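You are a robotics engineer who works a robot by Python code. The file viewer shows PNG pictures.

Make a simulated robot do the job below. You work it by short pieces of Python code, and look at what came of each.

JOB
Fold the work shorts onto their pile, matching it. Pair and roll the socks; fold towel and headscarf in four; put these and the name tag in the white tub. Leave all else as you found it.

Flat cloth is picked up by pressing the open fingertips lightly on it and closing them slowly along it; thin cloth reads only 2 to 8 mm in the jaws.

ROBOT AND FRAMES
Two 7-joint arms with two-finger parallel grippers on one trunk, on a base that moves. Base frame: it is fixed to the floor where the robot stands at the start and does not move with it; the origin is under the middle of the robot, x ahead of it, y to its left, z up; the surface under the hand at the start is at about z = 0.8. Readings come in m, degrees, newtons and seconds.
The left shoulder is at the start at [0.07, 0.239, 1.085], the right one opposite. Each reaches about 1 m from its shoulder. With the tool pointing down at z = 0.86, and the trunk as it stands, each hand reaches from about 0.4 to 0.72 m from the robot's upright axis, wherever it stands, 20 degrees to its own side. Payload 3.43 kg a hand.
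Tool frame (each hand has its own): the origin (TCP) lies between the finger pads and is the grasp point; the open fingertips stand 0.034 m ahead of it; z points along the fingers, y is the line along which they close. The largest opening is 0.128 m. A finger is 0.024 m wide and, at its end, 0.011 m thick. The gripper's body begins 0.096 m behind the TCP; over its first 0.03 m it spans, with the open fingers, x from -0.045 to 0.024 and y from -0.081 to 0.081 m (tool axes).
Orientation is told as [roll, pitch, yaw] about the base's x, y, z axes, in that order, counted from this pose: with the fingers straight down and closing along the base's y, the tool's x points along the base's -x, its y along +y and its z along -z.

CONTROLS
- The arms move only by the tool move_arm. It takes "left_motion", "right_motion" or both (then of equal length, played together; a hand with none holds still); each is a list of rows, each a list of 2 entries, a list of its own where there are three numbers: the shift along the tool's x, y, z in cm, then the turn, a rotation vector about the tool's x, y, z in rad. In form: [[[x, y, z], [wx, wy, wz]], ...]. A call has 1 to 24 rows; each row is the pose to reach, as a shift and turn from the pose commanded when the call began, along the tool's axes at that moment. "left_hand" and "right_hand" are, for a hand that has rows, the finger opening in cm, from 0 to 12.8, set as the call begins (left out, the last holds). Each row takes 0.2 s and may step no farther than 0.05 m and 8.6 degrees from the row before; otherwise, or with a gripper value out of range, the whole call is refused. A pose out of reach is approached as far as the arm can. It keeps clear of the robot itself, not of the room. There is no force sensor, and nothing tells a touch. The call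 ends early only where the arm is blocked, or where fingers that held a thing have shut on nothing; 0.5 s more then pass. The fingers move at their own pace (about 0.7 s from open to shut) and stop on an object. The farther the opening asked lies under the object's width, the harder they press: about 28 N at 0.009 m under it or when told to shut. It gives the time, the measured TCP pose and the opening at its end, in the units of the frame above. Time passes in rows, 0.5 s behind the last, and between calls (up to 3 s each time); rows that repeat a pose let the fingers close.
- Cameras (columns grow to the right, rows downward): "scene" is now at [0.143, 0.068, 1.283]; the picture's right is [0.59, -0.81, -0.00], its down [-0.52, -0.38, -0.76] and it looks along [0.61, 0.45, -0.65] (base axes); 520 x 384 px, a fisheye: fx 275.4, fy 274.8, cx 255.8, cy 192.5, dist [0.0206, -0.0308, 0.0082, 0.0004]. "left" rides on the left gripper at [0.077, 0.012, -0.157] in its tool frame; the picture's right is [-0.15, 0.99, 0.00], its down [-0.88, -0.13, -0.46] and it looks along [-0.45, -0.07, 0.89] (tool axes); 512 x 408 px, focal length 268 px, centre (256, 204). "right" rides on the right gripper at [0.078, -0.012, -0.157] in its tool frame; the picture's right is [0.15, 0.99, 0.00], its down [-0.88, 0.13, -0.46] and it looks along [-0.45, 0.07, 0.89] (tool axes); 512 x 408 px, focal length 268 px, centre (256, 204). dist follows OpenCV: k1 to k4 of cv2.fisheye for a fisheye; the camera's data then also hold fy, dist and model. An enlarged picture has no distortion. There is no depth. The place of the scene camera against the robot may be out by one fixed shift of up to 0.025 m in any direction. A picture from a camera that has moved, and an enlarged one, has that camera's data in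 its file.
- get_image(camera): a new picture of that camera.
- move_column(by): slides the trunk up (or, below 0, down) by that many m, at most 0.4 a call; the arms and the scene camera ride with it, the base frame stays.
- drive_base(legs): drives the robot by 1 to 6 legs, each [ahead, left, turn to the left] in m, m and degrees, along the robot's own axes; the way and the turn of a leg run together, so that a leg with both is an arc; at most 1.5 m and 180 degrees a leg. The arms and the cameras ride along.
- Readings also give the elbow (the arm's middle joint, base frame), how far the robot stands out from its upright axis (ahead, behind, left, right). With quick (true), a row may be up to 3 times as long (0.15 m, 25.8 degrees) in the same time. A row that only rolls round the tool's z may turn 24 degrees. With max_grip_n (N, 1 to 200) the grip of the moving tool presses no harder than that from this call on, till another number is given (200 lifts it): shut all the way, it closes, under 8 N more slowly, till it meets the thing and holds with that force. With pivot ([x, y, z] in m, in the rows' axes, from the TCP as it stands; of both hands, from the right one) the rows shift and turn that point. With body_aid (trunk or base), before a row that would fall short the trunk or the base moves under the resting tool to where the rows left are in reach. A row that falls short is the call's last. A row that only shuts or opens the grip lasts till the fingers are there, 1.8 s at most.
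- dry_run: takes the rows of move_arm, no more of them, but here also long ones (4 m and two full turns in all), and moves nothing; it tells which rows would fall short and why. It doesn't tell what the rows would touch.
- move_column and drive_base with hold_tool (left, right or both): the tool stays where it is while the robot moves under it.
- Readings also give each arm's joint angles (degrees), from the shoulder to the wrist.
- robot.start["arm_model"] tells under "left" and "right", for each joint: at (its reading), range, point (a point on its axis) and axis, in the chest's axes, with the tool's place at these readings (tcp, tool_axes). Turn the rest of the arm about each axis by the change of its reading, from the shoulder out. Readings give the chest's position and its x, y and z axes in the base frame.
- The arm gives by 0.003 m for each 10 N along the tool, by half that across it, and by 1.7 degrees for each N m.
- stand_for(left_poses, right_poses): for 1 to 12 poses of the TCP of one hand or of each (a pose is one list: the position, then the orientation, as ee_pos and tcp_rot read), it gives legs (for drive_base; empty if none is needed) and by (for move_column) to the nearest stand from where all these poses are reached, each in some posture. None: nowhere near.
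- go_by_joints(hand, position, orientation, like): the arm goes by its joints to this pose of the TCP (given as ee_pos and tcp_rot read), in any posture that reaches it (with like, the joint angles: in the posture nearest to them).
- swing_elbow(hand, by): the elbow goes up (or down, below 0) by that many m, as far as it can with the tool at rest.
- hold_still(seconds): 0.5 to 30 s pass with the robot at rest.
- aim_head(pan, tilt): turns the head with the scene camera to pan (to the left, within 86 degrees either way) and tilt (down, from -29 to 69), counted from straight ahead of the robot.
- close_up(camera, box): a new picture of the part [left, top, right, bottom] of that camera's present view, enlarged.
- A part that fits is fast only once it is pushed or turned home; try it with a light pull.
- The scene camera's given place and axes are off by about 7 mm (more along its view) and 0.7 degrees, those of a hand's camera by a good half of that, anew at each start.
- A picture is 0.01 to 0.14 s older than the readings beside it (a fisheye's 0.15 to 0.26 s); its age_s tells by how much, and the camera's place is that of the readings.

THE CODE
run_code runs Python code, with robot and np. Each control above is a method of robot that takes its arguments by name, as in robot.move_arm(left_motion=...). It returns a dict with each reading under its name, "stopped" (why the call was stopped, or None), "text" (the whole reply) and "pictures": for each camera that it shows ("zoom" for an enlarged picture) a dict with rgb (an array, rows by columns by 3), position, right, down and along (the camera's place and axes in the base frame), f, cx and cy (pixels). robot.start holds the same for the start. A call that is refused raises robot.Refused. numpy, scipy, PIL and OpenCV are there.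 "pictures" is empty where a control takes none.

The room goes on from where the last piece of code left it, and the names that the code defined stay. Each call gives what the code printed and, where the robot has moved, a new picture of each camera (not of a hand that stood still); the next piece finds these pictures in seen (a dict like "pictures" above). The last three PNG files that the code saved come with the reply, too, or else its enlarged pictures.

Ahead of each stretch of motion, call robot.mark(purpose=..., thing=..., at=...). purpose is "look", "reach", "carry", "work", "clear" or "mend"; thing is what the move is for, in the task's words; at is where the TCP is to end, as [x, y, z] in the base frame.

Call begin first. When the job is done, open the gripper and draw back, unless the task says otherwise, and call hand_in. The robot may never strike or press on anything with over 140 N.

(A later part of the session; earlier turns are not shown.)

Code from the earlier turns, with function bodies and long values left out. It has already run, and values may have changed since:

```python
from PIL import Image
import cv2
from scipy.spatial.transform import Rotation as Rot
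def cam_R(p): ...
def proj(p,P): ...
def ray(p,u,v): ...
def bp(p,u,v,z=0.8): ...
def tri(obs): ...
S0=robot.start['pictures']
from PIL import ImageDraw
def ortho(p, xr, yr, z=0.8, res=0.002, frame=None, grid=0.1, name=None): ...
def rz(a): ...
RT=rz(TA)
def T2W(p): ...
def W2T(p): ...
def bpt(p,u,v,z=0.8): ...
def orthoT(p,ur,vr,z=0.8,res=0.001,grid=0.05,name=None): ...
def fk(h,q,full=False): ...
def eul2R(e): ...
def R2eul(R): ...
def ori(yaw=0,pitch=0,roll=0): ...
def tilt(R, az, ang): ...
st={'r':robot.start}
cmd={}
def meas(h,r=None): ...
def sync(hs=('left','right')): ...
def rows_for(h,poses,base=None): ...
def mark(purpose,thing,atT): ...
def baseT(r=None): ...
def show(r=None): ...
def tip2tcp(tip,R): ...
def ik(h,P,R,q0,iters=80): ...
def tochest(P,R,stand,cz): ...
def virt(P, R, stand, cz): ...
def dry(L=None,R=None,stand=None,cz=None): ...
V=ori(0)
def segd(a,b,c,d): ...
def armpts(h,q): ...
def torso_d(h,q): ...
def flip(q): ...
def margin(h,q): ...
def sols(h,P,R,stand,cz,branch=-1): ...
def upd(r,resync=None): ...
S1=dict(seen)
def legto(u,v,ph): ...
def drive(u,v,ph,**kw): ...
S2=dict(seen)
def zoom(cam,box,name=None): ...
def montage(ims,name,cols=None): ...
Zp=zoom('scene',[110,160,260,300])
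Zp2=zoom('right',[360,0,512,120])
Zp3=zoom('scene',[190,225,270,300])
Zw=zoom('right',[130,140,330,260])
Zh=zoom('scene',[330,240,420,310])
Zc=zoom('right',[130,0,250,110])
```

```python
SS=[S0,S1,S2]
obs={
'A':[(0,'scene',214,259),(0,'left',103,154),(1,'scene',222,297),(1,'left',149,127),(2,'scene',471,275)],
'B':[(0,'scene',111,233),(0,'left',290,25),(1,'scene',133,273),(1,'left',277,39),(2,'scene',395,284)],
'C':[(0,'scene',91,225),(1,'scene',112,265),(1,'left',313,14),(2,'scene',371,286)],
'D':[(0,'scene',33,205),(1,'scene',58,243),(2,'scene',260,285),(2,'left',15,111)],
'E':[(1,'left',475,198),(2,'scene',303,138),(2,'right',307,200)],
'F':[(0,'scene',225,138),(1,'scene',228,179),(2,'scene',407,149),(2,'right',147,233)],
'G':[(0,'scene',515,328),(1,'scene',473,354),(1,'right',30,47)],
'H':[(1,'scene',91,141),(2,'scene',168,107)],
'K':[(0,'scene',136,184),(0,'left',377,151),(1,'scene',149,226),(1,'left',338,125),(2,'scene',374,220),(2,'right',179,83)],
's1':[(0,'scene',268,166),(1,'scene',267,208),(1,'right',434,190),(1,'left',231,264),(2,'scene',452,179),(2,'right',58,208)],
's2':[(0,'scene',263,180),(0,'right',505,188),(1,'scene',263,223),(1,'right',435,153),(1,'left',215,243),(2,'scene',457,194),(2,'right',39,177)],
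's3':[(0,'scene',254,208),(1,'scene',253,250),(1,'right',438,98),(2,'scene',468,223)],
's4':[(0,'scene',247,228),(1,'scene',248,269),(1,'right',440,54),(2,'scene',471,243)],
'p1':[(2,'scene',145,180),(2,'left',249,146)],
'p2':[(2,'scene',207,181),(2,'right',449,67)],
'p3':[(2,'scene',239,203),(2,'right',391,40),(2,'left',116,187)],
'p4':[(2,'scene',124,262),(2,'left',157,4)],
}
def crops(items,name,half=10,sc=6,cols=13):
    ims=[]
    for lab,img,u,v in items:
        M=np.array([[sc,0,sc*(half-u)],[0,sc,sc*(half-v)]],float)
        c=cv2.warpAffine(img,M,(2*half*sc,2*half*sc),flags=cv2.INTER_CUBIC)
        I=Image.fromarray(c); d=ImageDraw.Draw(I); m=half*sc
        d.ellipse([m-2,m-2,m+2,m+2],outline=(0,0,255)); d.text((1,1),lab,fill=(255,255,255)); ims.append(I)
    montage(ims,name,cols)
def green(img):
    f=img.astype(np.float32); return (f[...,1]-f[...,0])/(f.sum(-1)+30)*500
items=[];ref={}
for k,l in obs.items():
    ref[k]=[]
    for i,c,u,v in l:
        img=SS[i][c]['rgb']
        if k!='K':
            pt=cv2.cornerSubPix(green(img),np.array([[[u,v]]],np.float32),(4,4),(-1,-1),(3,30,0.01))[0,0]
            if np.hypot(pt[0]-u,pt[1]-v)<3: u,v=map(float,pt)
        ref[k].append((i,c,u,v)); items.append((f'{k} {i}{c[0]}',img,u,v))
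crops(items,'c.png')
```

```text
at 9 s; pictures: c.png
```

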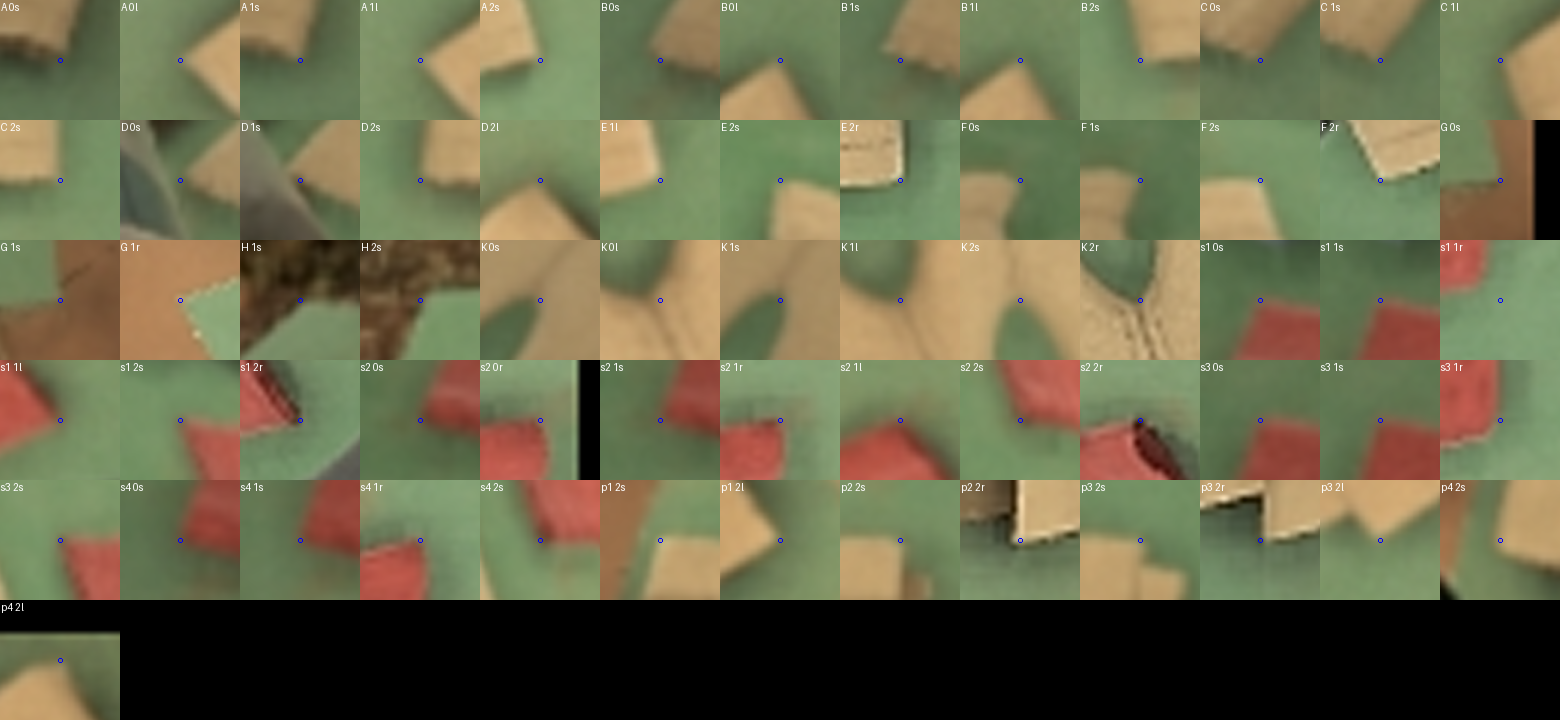

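```python
from scipy.optimize import least_squares
ref['s1']=[o for o in ref['s1'] if (o[0],o[1])!=(1,'right')]
HEAD=[0,0,0.5]
for i,S in enumerate(SS):
    for c in S: S[c]['cam']=c; S[c]['hd']=HEAD[i]
CAL=np.zeros(21)
def fix(p,cam=None,hd=None,x=None):
    x=CAL if x is None else x; cam=cam or p['cam']
    hd=p.get('hd') if hd is None else hd
    if hd is None: hd=st['r']['robot x, y, heading'][2]
    k={'scene':0,'left':6,'right':12}[cam]; q=dict(p); Rc=cam_R(p)
    pos=np.array(p['position'])+Rc.T@x[k:k+3]
    if cam=='scene': pos=pos+rz(hd)@x[18:21]
    Rn=Rot.from_rotvec(x[k+3:k+6]).as_matrix()@Rc
    q.update(position=pos,right=Rn[0],down=Rn[1],along=Rn[2]); return q
def tipsW(r,h):
    P=np.array(r[h+'_ee_pos']);R=eul2R(r[h+'_tcp_rot']);g=r[h+'_finger_gap']/2+0.0055
    return [P+R@[0,sg*g,0.034] for sg in(1,-1)]
known=[]
for r_,i,h,uvs in[(robot.start,0,'left',[(122.5,155),(157,176)]),(robot.start,0,'right',[(382,180),(446.5,208)]),(st['r'],2,'left',[(67,102),(104,111)]),(st['r'],2,'right',[(332,82),(400,105)])]:
    for X,uv in zip(tipsW(r_,h),uvs): known.append((i,X,uv)); print(proj(SS[i]['scene'],X).round(1),uv)
keys=list(ref)
X0=np.array([tri([(SS[i][c],u,v) for i,c,u,v in ref[k]])[0] for k in keys])
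sig=np.r_[[.004,.004,.006],[.008]*3,[.0025]*3,[.004]*3,[.0025]*3,[.004]*3,[.012]*3]
def res(z):
    x=z[:21];X=z[21:].reshape(-1,3);o=[x/sig]
    F={(i,c):fix(SS[i][c],x=x) for i in range(3) for c in SS[i]}
    for k,P in zip(keys,X):
        for i,c,u,v in ref[k]: o.append((proj(F[i,c],P)-[u,v])/0.9)
    for i,P,uv in known: o.append((proj(F[i,'scene'],P)-uv)/1.3)
    return np.concatenate(o)
sol=least_squares(res,np.r_[np.zeros(21),X0.ravel()],loss='soft_l1',x_scale=0.01)
CAL=sol.x[:21]; print(CAL.round(4), np.sqrt(np.mean(sol.fun[21:]**2)))
for k,P in zip(keys,sol.x[21:].reshape(-1,3)): print(k,W2T(P).round(4))
```

```text
[127.5 157. ] (122.5, 155)
[162.5 178. ] (157, 176)
[392.2 179.5] (382, 180)
[454.  206.8] (446.5, 208)
[ 71.  101.5] (67, 102)
[107.  112.1] (104, 111)
[340.   80.2] (332, 82)
[407.2 103.7] (400, 105)
[ 0.0004 -0.0003 -0.0031  0.0093 -0.0111  0.0087 -0.0005  0.0005  0.0003
  0.0012 -0.0079  0.0006  0.0023  0.0043 -0.0006  0.0058 -0.0007 -0.0005
  0.0027 -0.0084  0.0059] 0.526894266105051
A [0.466  0.16   0.8059]
B [0.4661 0.444  0.7968]
C [0.4657 0.5089 0.8022]
D [0.466  0.7957 0.8022]
E [0.9481 0.6709 0.8135]
F [0.9457 0.281  0.8119]
G [ 0.379  -0.5906  0.8004]
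H [1.1033 1.1709 0.8032]
K [0.6542 0.4774 0.8014]
s1 [0.8343 0.1106 0.8037]
s2 [0.7547 0.1127 0.8059]
s3 [0.647  0.1149 0.8054]
s4 [0.5697 0.114  0.8048]
p1 [0.7447 1.1432 0.8206]
p2 [0.7467 0.9536 0.8217]
p3 [0.6802 0.8558 0.8183]
p4 [0.4844 1.135  0.8249]
at 9 s; pictures: none, as the robot has not moved
```

```python
ims=[]
for h in('left','right'):
    P=np.array(st['r'][h+'_ee_pos']);R=eul2R(st['r'][h+'_tcp_rot'])
    for box in([135,140,205,210],[310,140,380,210]):
        z=zoom(h,box); I=Image.fromarray(z['rgb']).resize((z['rgb'].shape[1],z['rgb'].shape[0])); d=ImageDraw.Draw(I)
        for cam,col in((z,(255,255,0)),(fix(z,h),(0,255,255))):
            for sg in(1,-1):
                pts=[tuple(proj(cam,P+R@[x,sg*y,0.034])) for x,y in[(.012,.064),(.012,.075),(-.012,.075),(-.012,.064),(.012,.064)]]
                d.line(pts,fill=col)
        ims.append(I)
montage(ims,'z1.png')
a=orthoT(fix(S2['scene']),(0.35,1.15),(0.05,1.25),z=0.804,res=0.0016); b=orthoT(fix(S2['right']),(0.35,1.15),(0.05,1.25),z=0.804,res=0.0016); c=orthoT(fix(S2['left']),(0.35,1.15),(0.05,1.25),z=0.804,res=0.0016);d=orthoT(fix(S1['left']),(0.35,1.15),(0.05,1.25),z=0.804,res=0.0016)
montage([a,b,c,d],'o.png',2)
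```

```text
at 9 s; pictures: o.png
```

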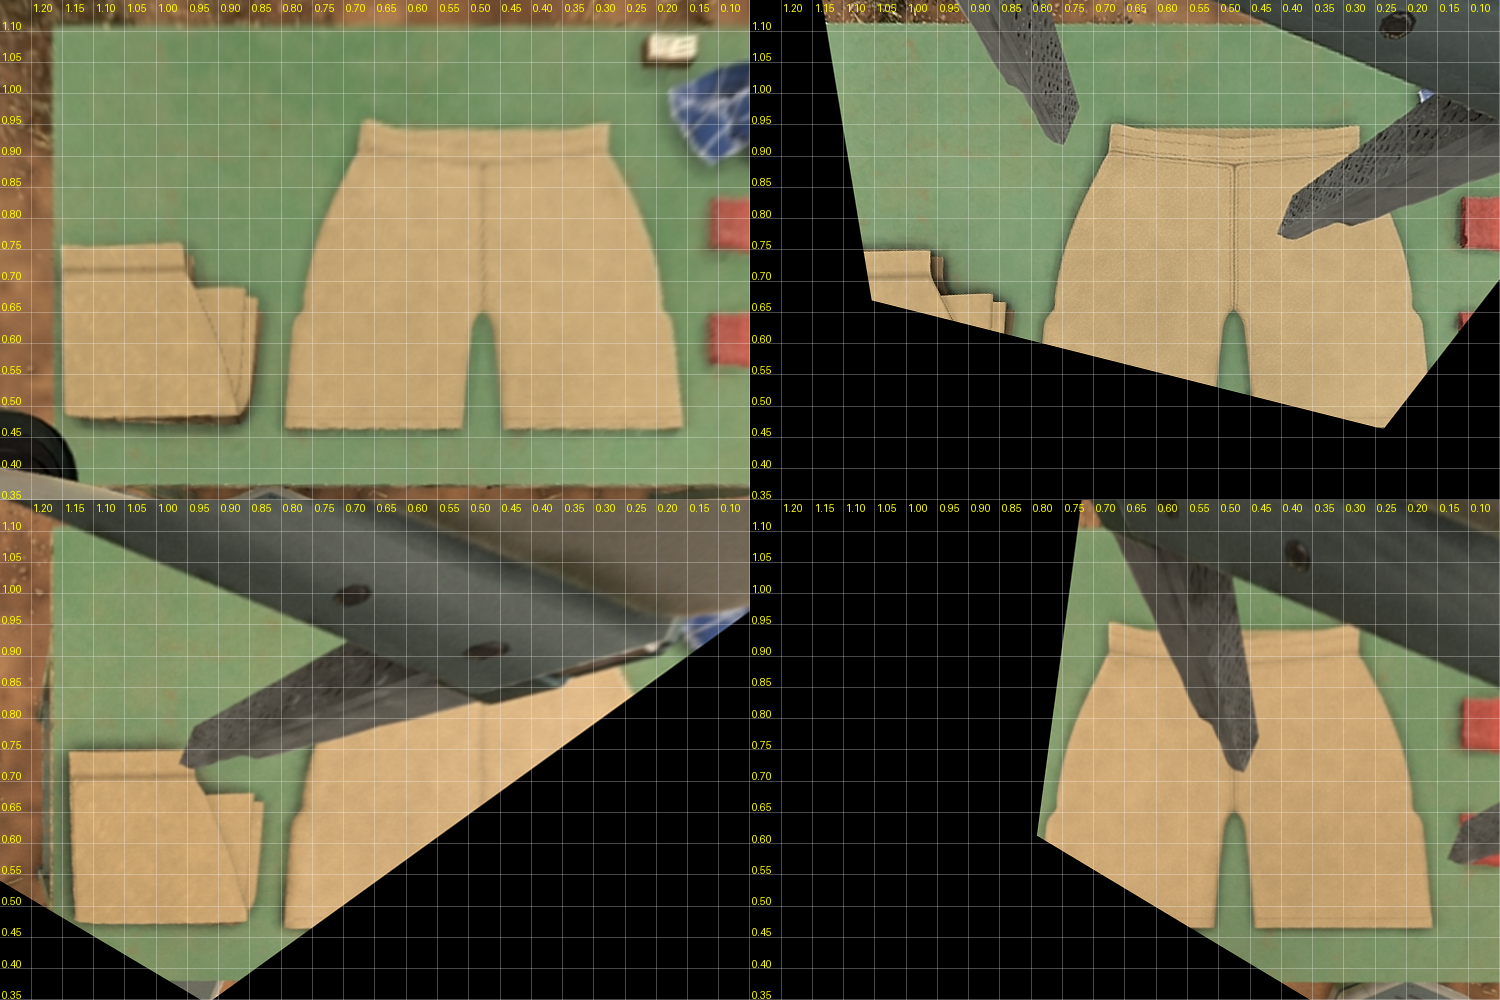

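```python
from scipy.interpolate import PchipInterpolator
from scipy.spatial.transform import Slerp
def ang(Ra,Rb): return np.degrees(np.linalg.norm(Rot.from_matrix(Ra.T@Rb).as_rotvec()))
def plan(W,step=0.04,wstep=7.5,smooth=True,n=None,start=None):
    # W: {hand:[(P,R) or (P,R,step)...]}, the same count for each hand
    start=start or cmd
    K=len(next(iter(W.values()))); T=[0]
    seq={h:[(np.asarray(start[h][0],float),start[h][1])]+[(np.asarray(w[0],float),w[1]) for w in W[h]] for h in W}
    for k in range(K):
        t=0.3
        for h in W:
            s_=W[h][k][2] if len(W[h][k])>2 else step
            t=max(t,np.linalg.norm(seq[h][k+1][0]-seq[h][k][0])/s_,ang(seq[h][k][1],seq[h][k+1][1])/wstep)
        T.append(T[-1]+t)
    T=np.array(T); N=n or max(1,int(np.ceil(T[-1]-1e-6)))
    while True:
        ts=np.linspace(0,T[-1],N+1)[1:]; ts[-1]=T[-1]; out={}; ok=True
        for h in W:
            Ps=np.array([a for a,b in seq[h]])
            Pi=PchipInterpolator(T,Ps)(ts) if smooth and K>1 else np.stack([np.interp(ts,T,Ps[:,i]) for i in range(3)],1)
            Ri=Slerp(T,Rot.from_matrix([b for a,b in seq[h]]))(ts).as_matrix()
            out[h]=list(zip(Pi,Ri)); al=[seq[h][0]]+out[h]
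            for a,b in zip(al,al[1:]):
                if np.linalg.norm(a[0]-b[0])>0.0485 or ang(a[1],b[1])>8.3: ok=False
        if ok: return out
        N+=1
def play(out,lh=None,rh=None,verbose=True,**kw):
    N=len(next(iter(out.values()))); nc=-(-N//24); cuts=np.linspace(0,N,nc+1).round().astype(int)
    for a,b in zip(cuts,cuts[1:]):
        k=dict(kw)
        for h in out: k[h+'_motion']=rows_for(h,out[h][a:b])
        if a==0:
            if lh is not None: k['left_hand']=lh
            if rh is not None: k['right_hand']=rh
        r=robot.move_arm(**k); st['r']=r
        bad=r['stopped'] is not None
        for h in out:
            cmd[h]=out[h][b-1]
            if np.linalg.norm(meas(h)[0]-cmd[h][0])>0.015: bad=True
        if bad:
            print('!!',r['text'][:600]); show(); raise RuntimeError('move fell short or was stopped')
    if verbose: show()
    return r
def go(L=None,R=None,lh=None,rh=None,step=0.04,wstep=7.5,smooth=True,n=None,test=False,verbose=True,**kw):
    W={h:w for h,w in(('left',L),('right',R)) if w is not None}
    out=plan(W,step,wstep,smooth,n)
    if test:
        k={}
        for h in out:
            o=out[h]; idx=np.unique(np.linspace(0,len(o)-1,min(24,len(o))).round().astype(int)); k[h+'_motion']=rows_for(h,[o[i] for i in idx])
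        print(len(o),'rows:',robot.dry_run(**k)['text']); return out
    return play(out,lh,rh,verbose,**kw)
sync()
VL=tilt(ori(0),0,10)
go(R=[((0.52,0.74,0.97),V),((0.487,0.763,0.88),V),((0.487,0.763,0.834),V)],test=True)
stand=baseT(); cz=1.2638
for q in sols('left',tip2tcp((0.923,0.64,0.80),VL),VL,stand,cz): print(q.round(),margin('left',q).round())
for q in sols('left',tip2tcp((0.923,0.64,0.90),VL),VL,stand,cz): print(q.round(),margin('left',q).round())
```

```text
13 rows: every row is in reach
[ 54.   2. -33.  53.  20. -93.  46.] 22.0
[ 64.  10. -66.  53.  51. -83.  60.] 32.0
[ 50.  -8.  -8.  53.  -5. -95.  33.] 15.0
[ 73.  12. -90.  53.  70. -73.  66.] 35.0
[ 58.   7. -49.  53.  35. -89.  54.] 26.0
[ 62.  10. -62.  53.  46. -85.  59.] 30.0
[  59.    3.  -32.   61.   23. -105.   48.] 10.0
[ 70.  13. -65.  61.  55. -93.  63.] 22.0
[  55.   -8.   -8.   61.   -4. -108.   32.] 7.0
[ 81.  16. -88.  61.  73. -81.  69.] 34.0
[  64.    9.  -49.   61.   40. -100.   57.] 15.0
[ 68.  12. -60.  61.  50. -95.  62.] 20.0
at 9 s; pictures: scene
```

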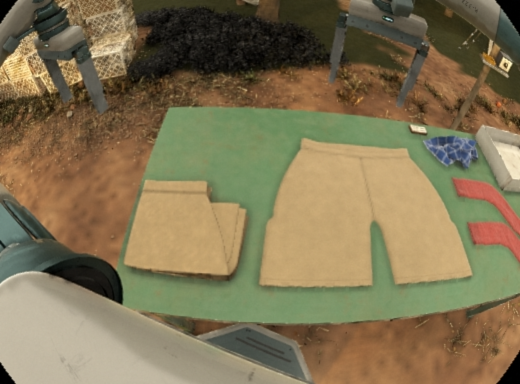

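View /workdir/runs/start0/z1.png

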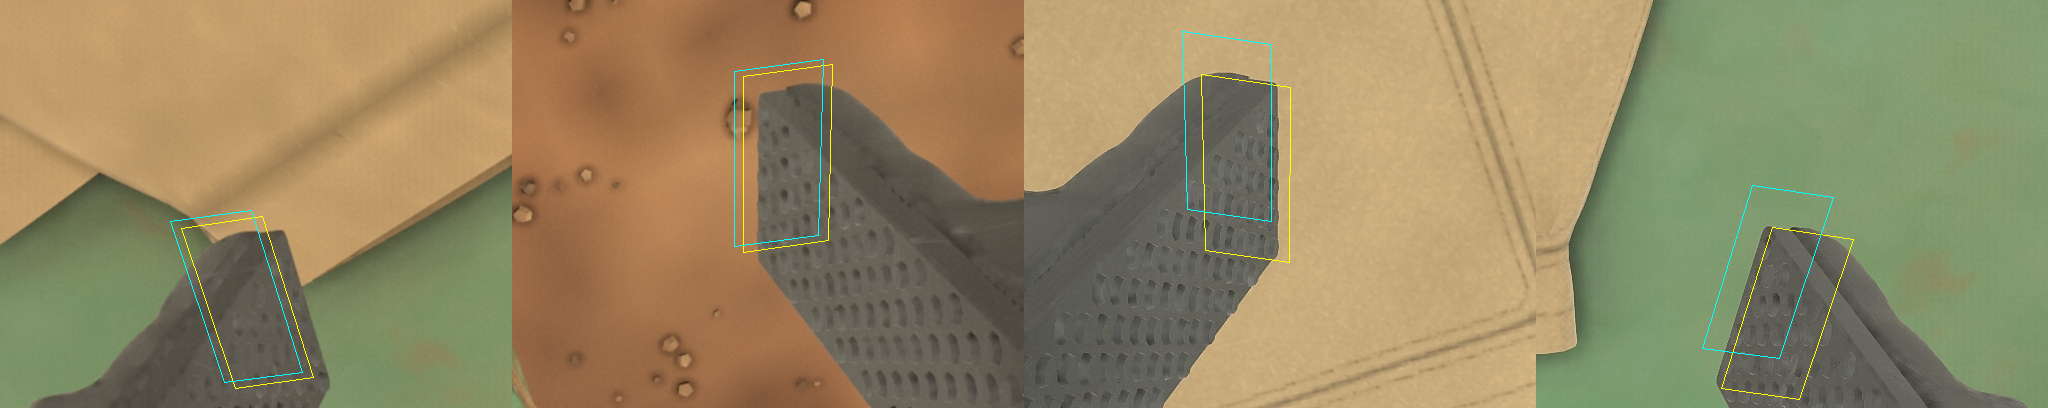

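```python
kn2=[]
for h,box,sg,uvs in[('left',[135,140,205,210],-1,[(284,231),(330,388)]),('left',[310,140,380,210],1,[(248,94),(247,260)]),('right',[135,140,205,210],-1,[(253,83),(254,260)]),('right',[310,140,380,210],1,[(229,228),(181,383)])]:
    P=np.array(st['r'][h+'_ee_pos']);R=eul2R(st['r'][h+'_tcp_rot']); z=zoom(h,box); z['cam']=h; z['hd']=0.5
    for x,uv in zip((.012,-.012),uvs):
        X=P+R@[x,sg*0.064,0.034]; kn2.append((z,X,uv)); print(h,proj(z,X).round(),uv,z['f'])
def res2(z):
    o=[res(z)]
    for p,X,uv in kn2: o.append((proj(fix(p,x=z[:21]),X)-uv)/5)
    return np.concatenate(o)
sol=least_squares(res2,sol.x,loss='soft_l1',x_scale=0.01)
CAL=sol.x[:21]; print(CAL.round(4), np.sqrt(np.mean(sol.fun[21:]**2)),sol.fun[-16:].round(1))
for k,P in zip(keys,sol.x[21:].reshape(-1,3)): print(k,W2T(P).round(4))
```

```text
left [263. 217.] (284, 231) 1561.5
left [313. 378.] (330, 388) 1561.5
left [231.  77.] (248, 94) 1561.5
left [232. 252.] (247, 260) 1561.5
right [267.  87.] (253, 83) 1561.5
right [266. 262.] (254, 260) 1561.5
right [237. 228.] (229, 228) 1561.5
right [186. 389.] (181, 383) 1561.5
[ 0.0006 -0.0004 -0.003   0.0161 -0.01    0.008  -0.0044 -0.0015 -0.0007
 -0.0002 -0.0096  0.0005  0.0013 -0.001   0.0001  0.0078  0.0002 -0.0008
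  0.0034 -0.0089  0.0085] 0.5771086074230746 [-0.5 -0.6  0.   0.2 -0.  -0.6 -0.   0.9  0.5  0.1  0.3 -0.4 -0.3 -1.
 -0.8  0.2]
A [0.4623 0.1591 0.8065]
B [0.462  0.4427 0.7974]
C [0.4618 0.5079 0.8026]
D [0.4625 0.7953 0.8024]
E [0.9434 0.6703 0.8135]
F [0.9422 0.28   0.8092]
G [ 0.3761 -0.5885  0.8024]
H [1.1007 1.1712 0.7992]
K [0.6507 0.4768 0.8001]
s1 [0.8307 0.1096 0.8016]
s2 [0.751  0.1117 0.8037]
s3 [0.6435 0.1136 0.8042]
s4 [0.5664 0.1126 0.8038]
p1 [0.7404 1.1423 0.8215]
p2 [0.7433 0.9527 0.8193]
p3 [0.6766 0.8544 0.8173]
p4 [0.4809 1.1341 0.8269]
at 9 s; pictures: 030_zoom.png, 031_zoom.png, 032_zoom.png
```

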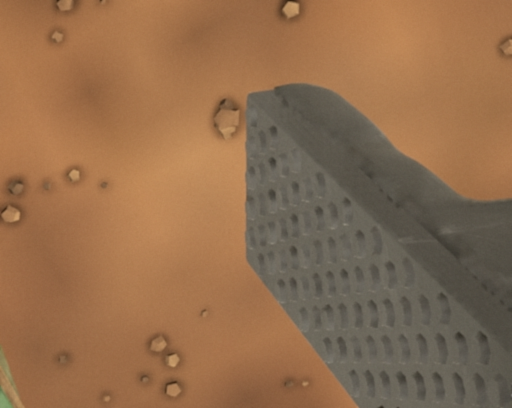

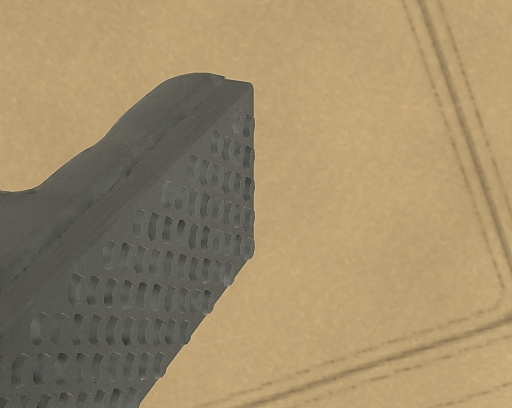

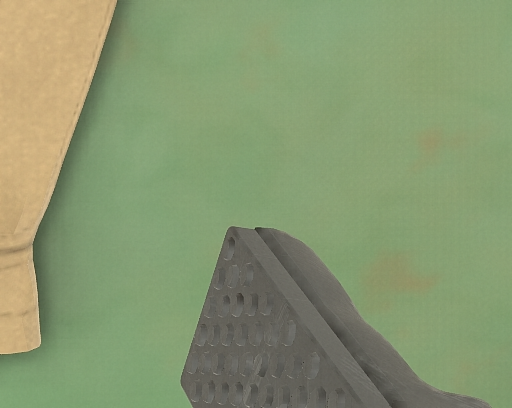

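```python
def gj(h,P,R,like=None):
    kw=dict(hand=h,position=[float(x) for x in T2W(P)],orientation=[float(x) for x in R2eul(RT@R)])
    if like is not None: kw['like']=[float(x) for x in like]
    r=robot.go_by_joints(**kw); st['r']=r; cmd[h]=(np.asarray(P,float),R); return r
VL=tilt(ori(0),-20,4)
mark('reach','work shorts',(0.483,0.763,0.865))
go(R=[((0.52,0.74,0.97),V),((0.483,0.763,0.865),V)],rh=4.8,verbose=False)
mark('reach','work shorts',(0.916,0.64,0.89))
gj('left',(0.916,0.64,0.89),VL,like=[75,14,-80,53,68,-82,64]); show()
```

```text
left T [0.9159 0.6403 0.8897] rpy [-1.3 -3.5  0.3] gap 0.1281 err [-0.1  0.3 -0.3] q [74.6, 14.0, -79.6, 55.2, 71.3, -83.9, 63.3] elb [0.72 0.93 1.16]
right T [0.4823 0.7624 0.8659] rpy [-0.2 -0.2 -0.1] gap 0.0477 err [-0.7 -0.6  0.9] q [79.5, 1.4, -109.5, 123.4, -110.3, 80.1, -76.7] elb [0.52 0.44 1.18]
base [  0.152   0.826 -22.35 ] chest z 1.2634 head [25.0, 55.1] t 17.9 stopped None
at 18 s; pictures: scene, right, left
```

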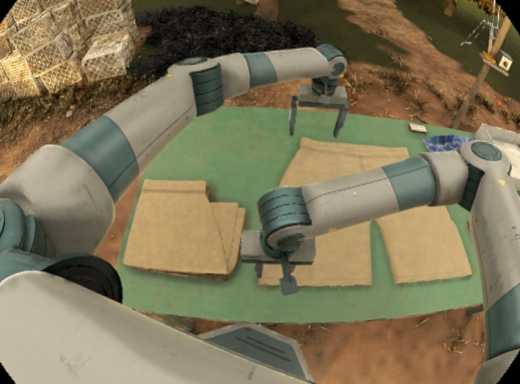

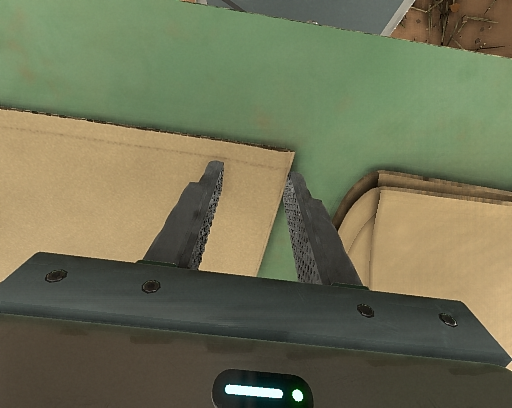

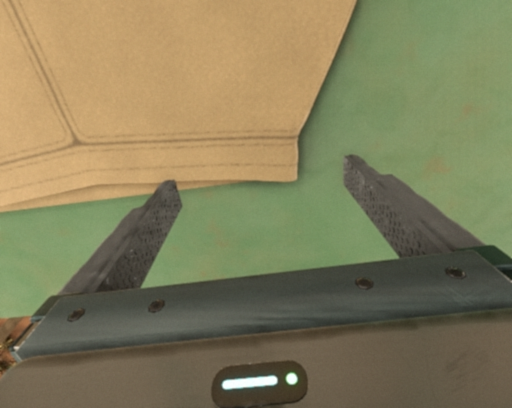

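```python
def C(c): return fix(seen[c],c)
print('hem corner',bpt(C('right'),294,151,0.803).round(4),bpt(C('right'),285,185,0.803).round(4))
print('waist corner',bpt(C('left'),297,181,0.812).round(4),bpt(C('left'),298,135,0.804).round(4))
print(tri([(C('left'),297,181),(fix(S2['right']),307,200),(fix(S2['scene']),302.5,138)]), tri([(C('right'),294,151),(fix(S2['scene']),260,285),(fix(S2['left']),15,111)]))
print('pile',W2T(tri([(C('right'),381,188),(fix(S2['scene']),228,274),(fix(S2['left']),42,97)])[0]))
```

```text
hem corner [0.4626 0.7925 0.803 ] [0.494  0.7911 0.803 ]
waist corner [0.9423 0.6718 0.812 ] [0.901  0.6762 0.804 ]
(array([0.60796212, 0.98349444, 0.81373468]), [array([-1.4,  0.9]), array([ 0.3, -0.6]), array([-0.2, -0.2])]) (array([0.11896541, 0.90968361, 0.80131019]), [array([-0.8, -0.4]), array([-0.2, -0.3]), array([-0.1, -0.3])])
pile [0.47884923 0.86766093 0.81938874]
at 18 s; pictures: none, as the robot has not moved
```

```python
VL=tilt(ori(0),0,3)
mark('reach','work shorts',(0.917,0.641,0.836))
go(L=[((0.917,0.641,0.85),VL,0.015),((0.917,0.641,0.836),VL,0.007)],R=[((0.482,0.761,0.847),V,0.015),((0.482,0.761,0.8355),V,0.007)],lh=4.8,rh=4.8)
```

```text
left T [0.9167 0.6413 0.838 ] rpy [-0.1 -3.1  0.2] gap 0.0479 err [-0.3  0.3  2. ] q [71.3, 11.1, -80.1, 48.3, 69.3, -80.5, 59.9] elb [0.7  0.91 1.13]
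right T [0.4804 0.7607 0.8369] rpy [-0.2 -0.2 -0.1] gap 0.0477 err [-1.6 -0.3  1.4] q [76.9, 1.6, -112.2, 121.6, -113.7, 78.9, -77.5] elb [0.52 0.44 1.15]
base [  0.152   0.826 -22.35 ] chest z 1.2635 head [25.0, 55.1] t 19.2 stopped None
at 19 s; pictures: scene, right, left
```

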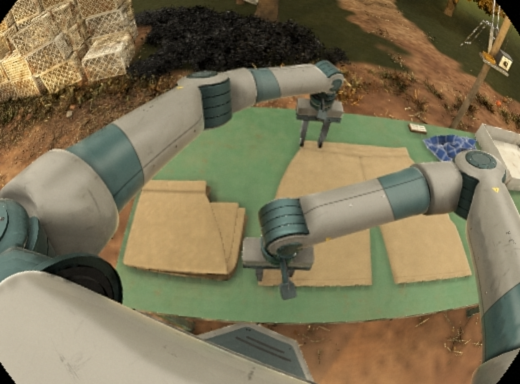

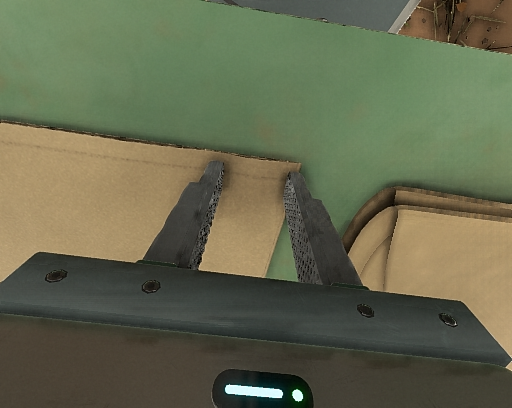

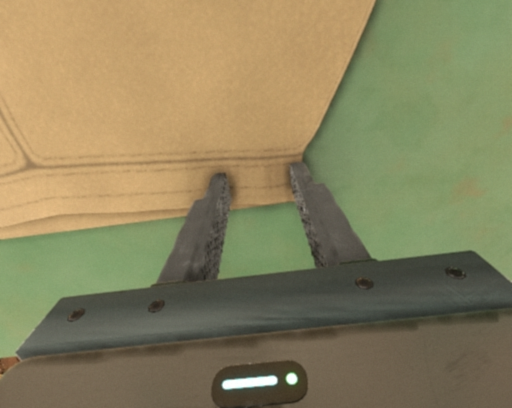

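```python
print(cmd['left'][0], cmd['right'][0])
mark('work','work shorts',(0.917,0.625,0.8355))
go(L=[((0.917,0.624,0.8355),VL)],R=[((0.482,0.744,0.8345),V)],lh=0,rh=0,n=6,max_grip_n=7)
```

```text
[0.917 0.641 0.836] [0.482  0.761  0.8355]
left T [0.9169 0.6237 0.8376] rpy [-0.1 -2.9  0.1] gap 0.025 err [-0.1 -0.3  2.1] q [71.6, 7.8, -79.7, 43.2, 69.3, -80.1, 58.0] elb [0.7  0.89 1.13]
right T [0.4816 0.7427 0.8366] rpy [-0.1 -0.1 -0.2] gap 0.0248 err [-0.4 -1.3  2.1] q [77.4, 4.2, -112.6, 122.6, -113.9, 78.1, -78.9] elb [0.51 0.42 1.16]
base [  0.152   0.826 -22.35 ] chest z 1.2634 head [25.0, 55.1] t 20.9 stopped None
at 21 s; pictures: scene, right, left
```

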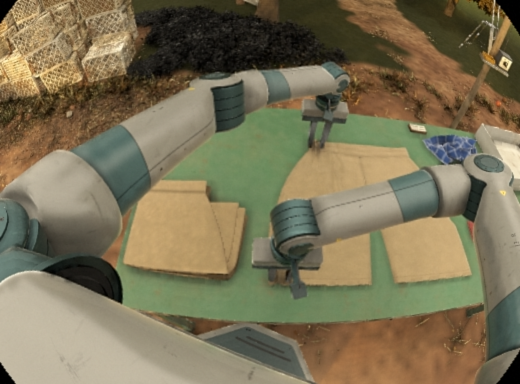

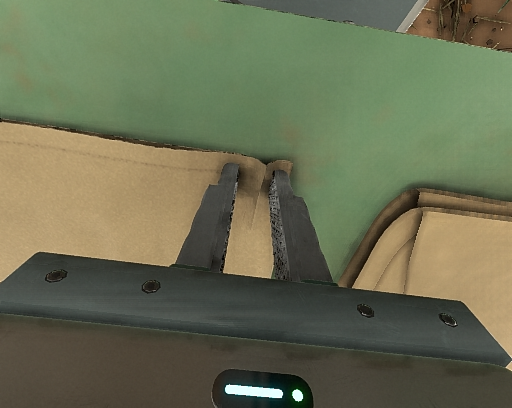

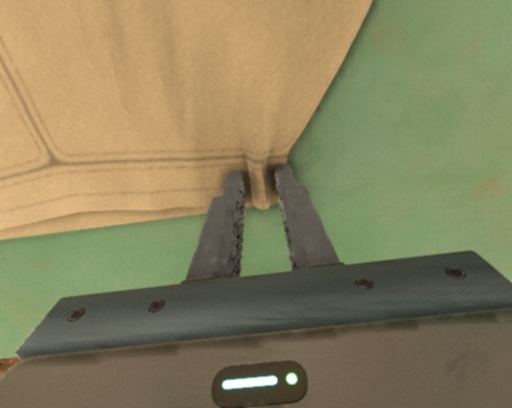

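```python
go(L=[((0.917,0.624,0.8362),VL)],R=[((0.482,0.744,0.8352),V)],lh=0,rh=0,n=3,max_grip_n=30)
montage([zoom('left',[200,130,320,230]),zoom('right',[200,120,320,220])],'z1.png')
```

```text
left T [0.9167 0.6232 0.8388] rpy [-0.4 -2.9  0.1] gap 0.0076 err [-0.3 -0.8  2.6] q [71.6, 7.9, -79.5, 43.4, 69.4, -80.1, 58.0] elb [0.7  0.89 1.13]
right T [0.4811 0.7429 0.8371] rpy [-0.2 -0.1 -0.1] gap 0.005 err [-0.9 -1.1  1.9] q [77.4, 4.1, -112.5, 122.6, -113.9, 78.2, -78.7] elb [0.51 0.42 1.16]
base [  0.152   0.825 -22.35 ] chest z 1.2634 head [25.0, 55.1] t 21.6 stopped None
at 22 s; pictures: scene, right, left, z1.png
```

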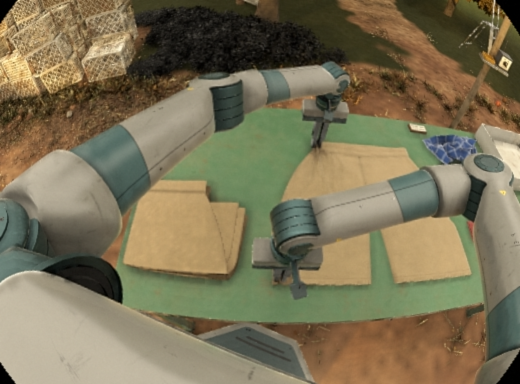

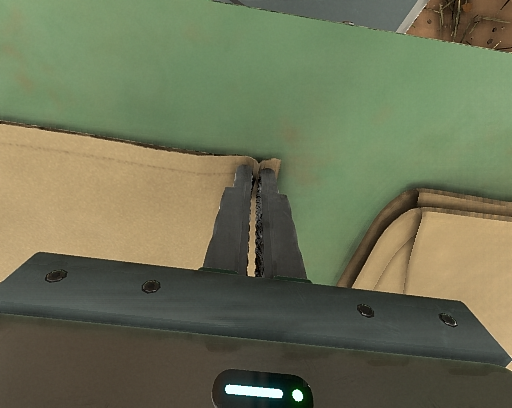

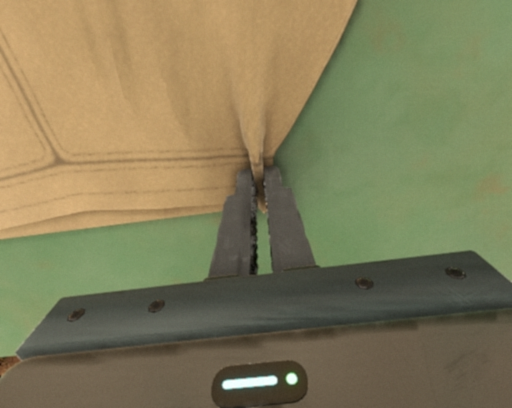

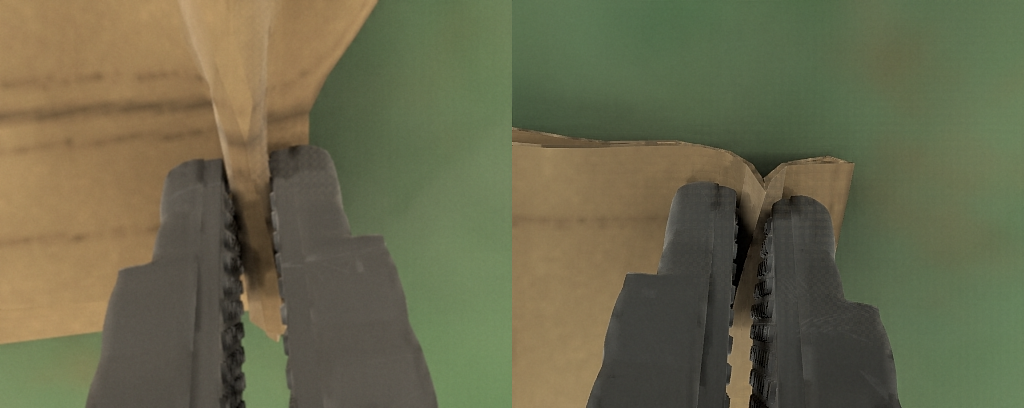

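```python
VL2=tilt(ori(0),-25,9)
Lp=[((0.917,0.618,0.86),VL),((0.915,0.592,0.90),VL2)]; Rp=[((0.483,0.70,0.90),V),((0.485,0.592,0.99),V)]
go(L=Lp,R=Rp,step=0.025,test=True)
mark('work','work shorts',Rp[-1][0])
go(L=Lp,R=Rp,step=0.025)
```

```text
9 rows: every row is in reach
left T [0.9142 0.5917 0.8995] rpy [-3.7 -8.2  0.3] gap 0.0063 err [-0.8 -0.3 -0.5] q [75.2, 10.0, -79.8, 54.1, 67.7, -80.6, 66.3] elb [0.71 0.9  1.16]
right T [0.4839 0.5915 0.9908] rpy [-0.1  0.  -0.2] gap 0.0025 err [-1.1 -0.5  0.8] q [95.4, 28.3, -103.0, 136.5, -94.6, 79.6, -94.3] elb [0.42 0.27 1.29]
base [  0.152   0.826 -22.35 ] chest z 1.2636 head [25.0, 55.1] t 24.7 stopped None
at 25 s; pictures: scene, right, left
```

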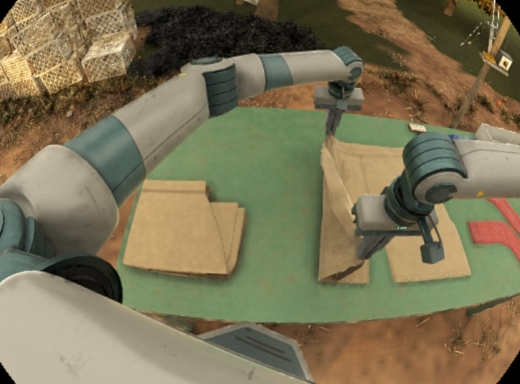

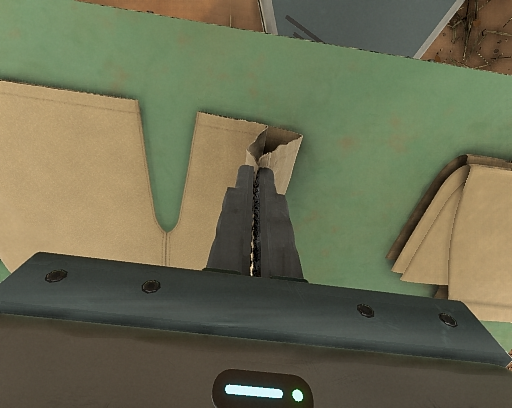

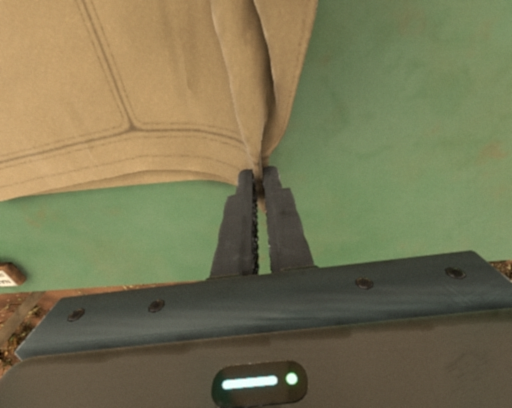

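```python
montage([zoom('right',[190,100,330,210]),zoom('scene',[300,190,400,300]),zoom('scene',[295,110,375,190])],'z1.png')
```

```text
at 25 s; pictures: z1.png
```

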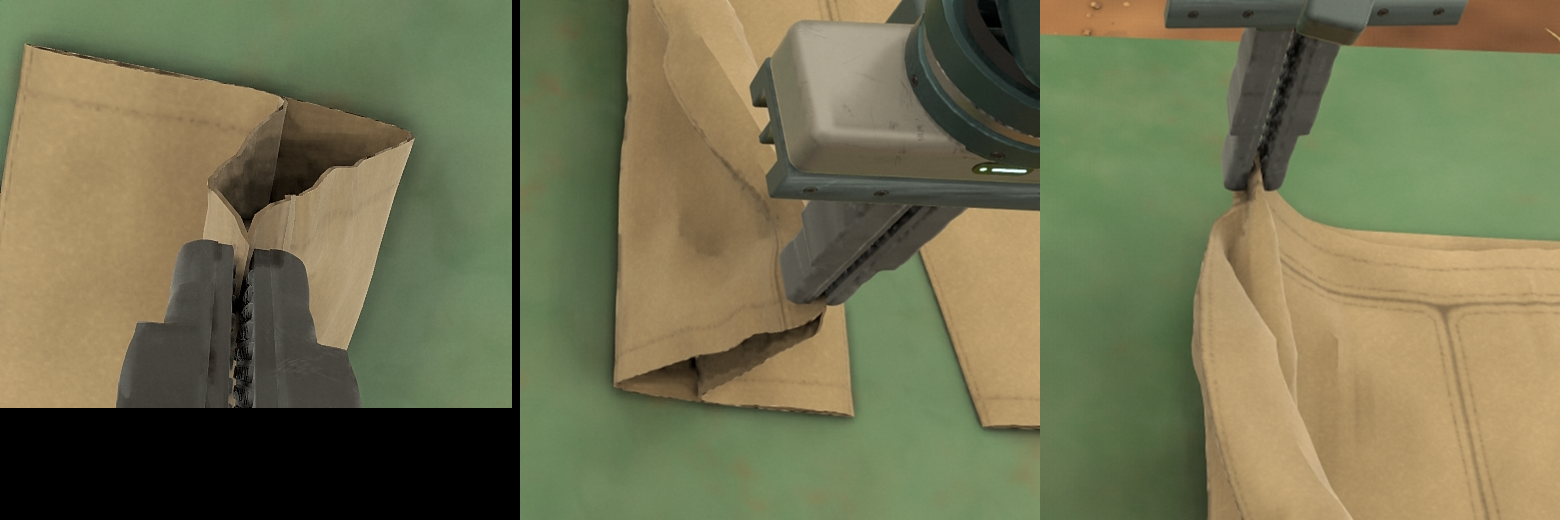

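```python
b=baseT(); mark('work','work shorts',cmd['right'][0]+[0,-0.225,0])
drive(b[0],b[1]-0.225,b[2]); show()
```

```text
left T [0.9127 0.3638 0.8996] rpy [-3.6 -8.2  0.2] gap 0.0063 err [0. 0. 0.] q [75.3, 9.9, -79.8, 54.0, 67.7, -80.6, 66.3] elb [0.71 0.68 1.16]
right T [0.4823 0.3646 0.9895] rpy [ 0.   0.  -0.2] gap 0.0025 err [0. 0. 0.] q [95.3, 28.3, -103.0, 136.4, -94.8, 79.5, -94.3] elb [0.42 0.04 1.29]
base [  0.152   0.601 -22.65 ] chest z 1.2636 head [25.0, 55.1] t 27.7 stopped None
at 28 s; pictures: scene, right, left
```

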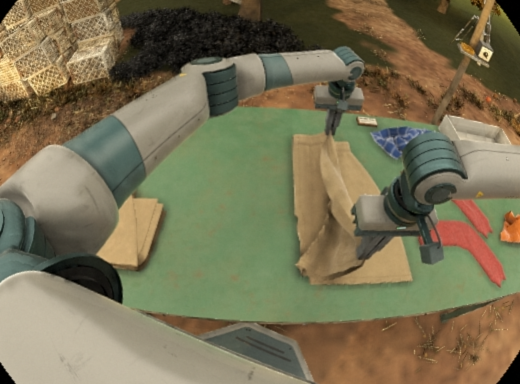

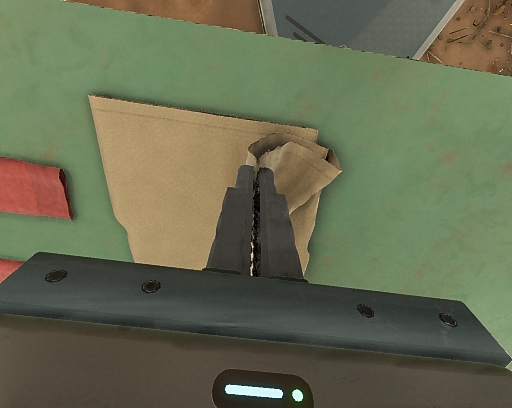

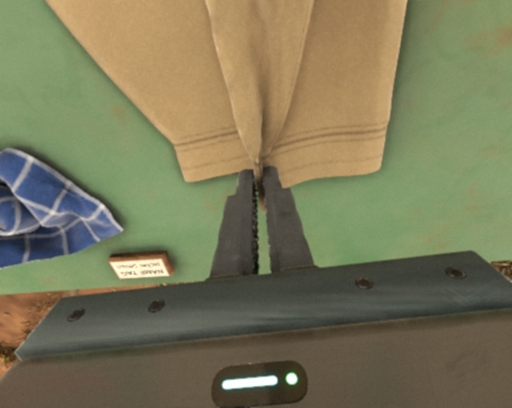

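```python
def O(cam,ur,vr,z=0.804,res=0.001,name=None,grid=0.05): return orthoT(C(cam),ur,vr,z,res,grid,name)
montage([O('scene',(0.4,1.0),(0.1,0.65)),O('right',(0.4,1.0),(0.1,0.65)),O('left',(0.4,1.0),(0.1,0.65))],'o.png')
```

```text
at 28 s; pictures: o.png
```

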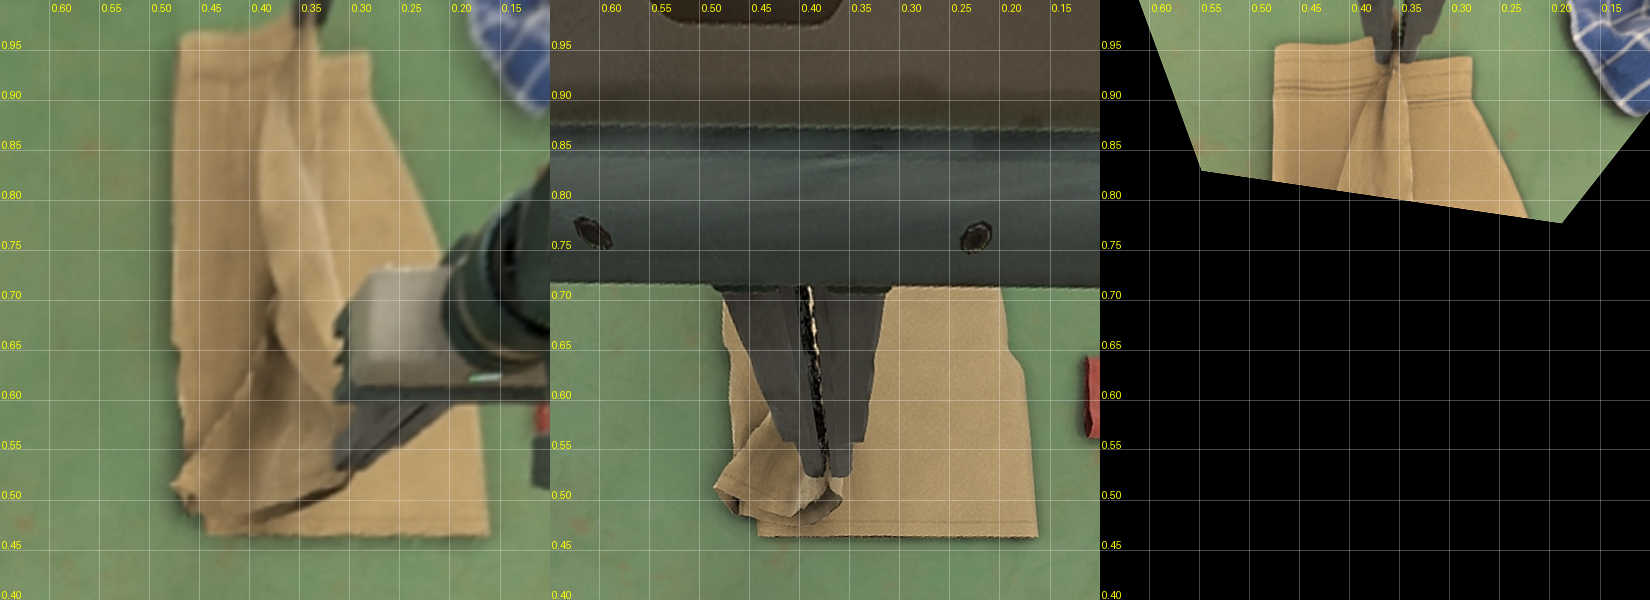

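```python
VL3=tilt(ori(0),-25,10)
Lp=[((0.912,0.352,0.875),VL3),((0.912,0.338,0.848),VL3)]; Rp=[((0.482,0.26,0.92),V),((0.482,0.20,0.846),V)]
go(L=Lp,R=Rp,step=0.025,test=True)
mark('work','work shorts',Rp[-1][0])
go(L=Lp,R=Rp,step=0.025)
```

```text
9 rows: every row is in reach
left T [0.9115 0.339  0.8494] rpy [-4.5 -9.   0.4] gap 0.0063 err [-0.5  1.   1.4] q [72.1, 4.6, -80.0, 44.7, 65.2, -74.9, 63.5] elb [0.69 0.64 1.14]
right T [0.4823 0.2009 0.8463] rpy [ 0.1 -0.1 -0.2] gap 0.0025 err [0.3 0.9 0.3] q [83.6, 49.0, -114.0, 124.3, -111.1, 69.0, -122.2] elb [ 0.29 -0.04  1.22]
base [  0.152   0.601 -22.55 ] chest z 1.2623 head [25.0, 55.1] t 30.2 stopped None
at 30 s; pictures: scene, right, left
```

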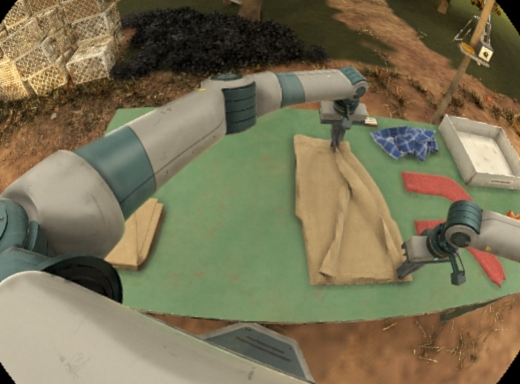

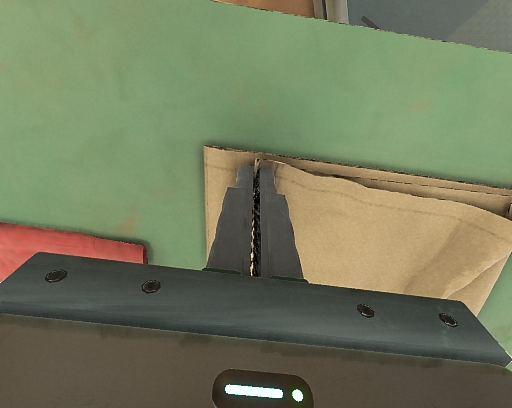

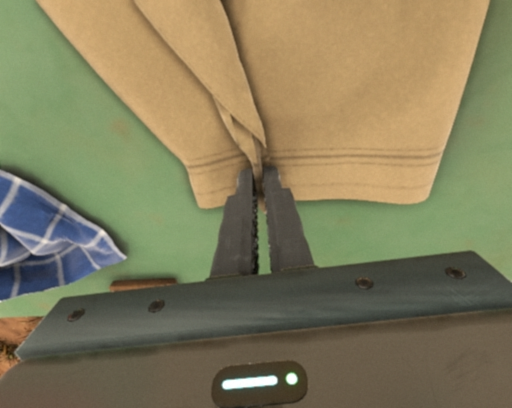

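```python
z=fix(zoom('scene',[270,120,440,300]),'scene')
montage([z,orthoT(z,(0.42,1.0),(0.1,0.55),0.806,0.001),zoom('right',[190,120,350,240])],'o.png')
```

```text
at 31 s; pictures: o.png
```

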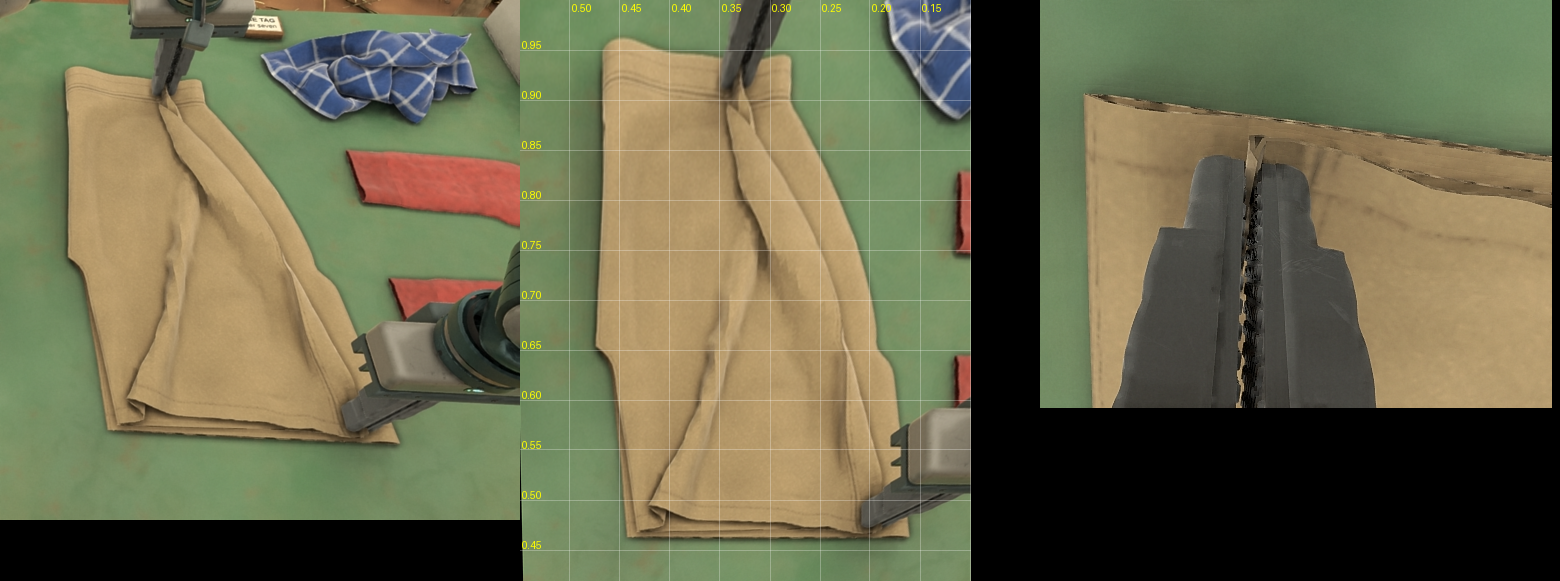

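```python
VL4=ori(0,-20)
Lp=[((0.907,0.322,0.845),ori(0,-14)),((0.905,0.275,0.844),VL4),((0.89,0.268,0.86),VL4),((0.84,0.30,0.95),ori(0,-10))]
Rp=[((0.482,0.184,0.840),V),((0.480,0.138,0.8395),V),((0.48,0.125,0.86),V),((0.50,0.13,0.95),V)]
for l in(Lp,Rp):
    l[0]=l[0]+(0.008,); l[1]=l[1]+(0.015,)
go(L=Lp,R=Rp,step=0.035,test=True)
mark('clear','work shorts',Rp[-1][0])
go(L=Lp,R=Rp,step=0.035,lh=3.6,rh=3.6,max_grip_n=200)
z=fix(zoom('scene',[270,120,440,300]),'scene')
montage([z,orthoT(z,(0.42,1.0),(0.1,0.55),0.806,0.001)],'o.png')
```

```text
10 rows: every row is in reach
left T [0.84   0.3013 0.9505] rpy [-0.1 -9.9  0.2] gap 0.0363 err [0.  1.3 0.5] q [78.6, 3.5, -80.6, 60.3, 66.0, -89.4, 78.3] elb [0.7  0.63 1.18]
right T [0.5001 0.1315 0.9508] rpy [-0.2  0.  -0.2] gap 0.0355 err [0.1 1.5 0.8] q [96.2, 56.4, -110.9, 121.7, -95.9, 74.9, -136.9] elb [ 0.24 -0.06  1.28]
base [  0.152   0.601 -22.55 ] chest z 1.2637 head [25.0, 55.1] t 34.0 stopped None
at 34 s; pictures: scene, right, left, o.png
```

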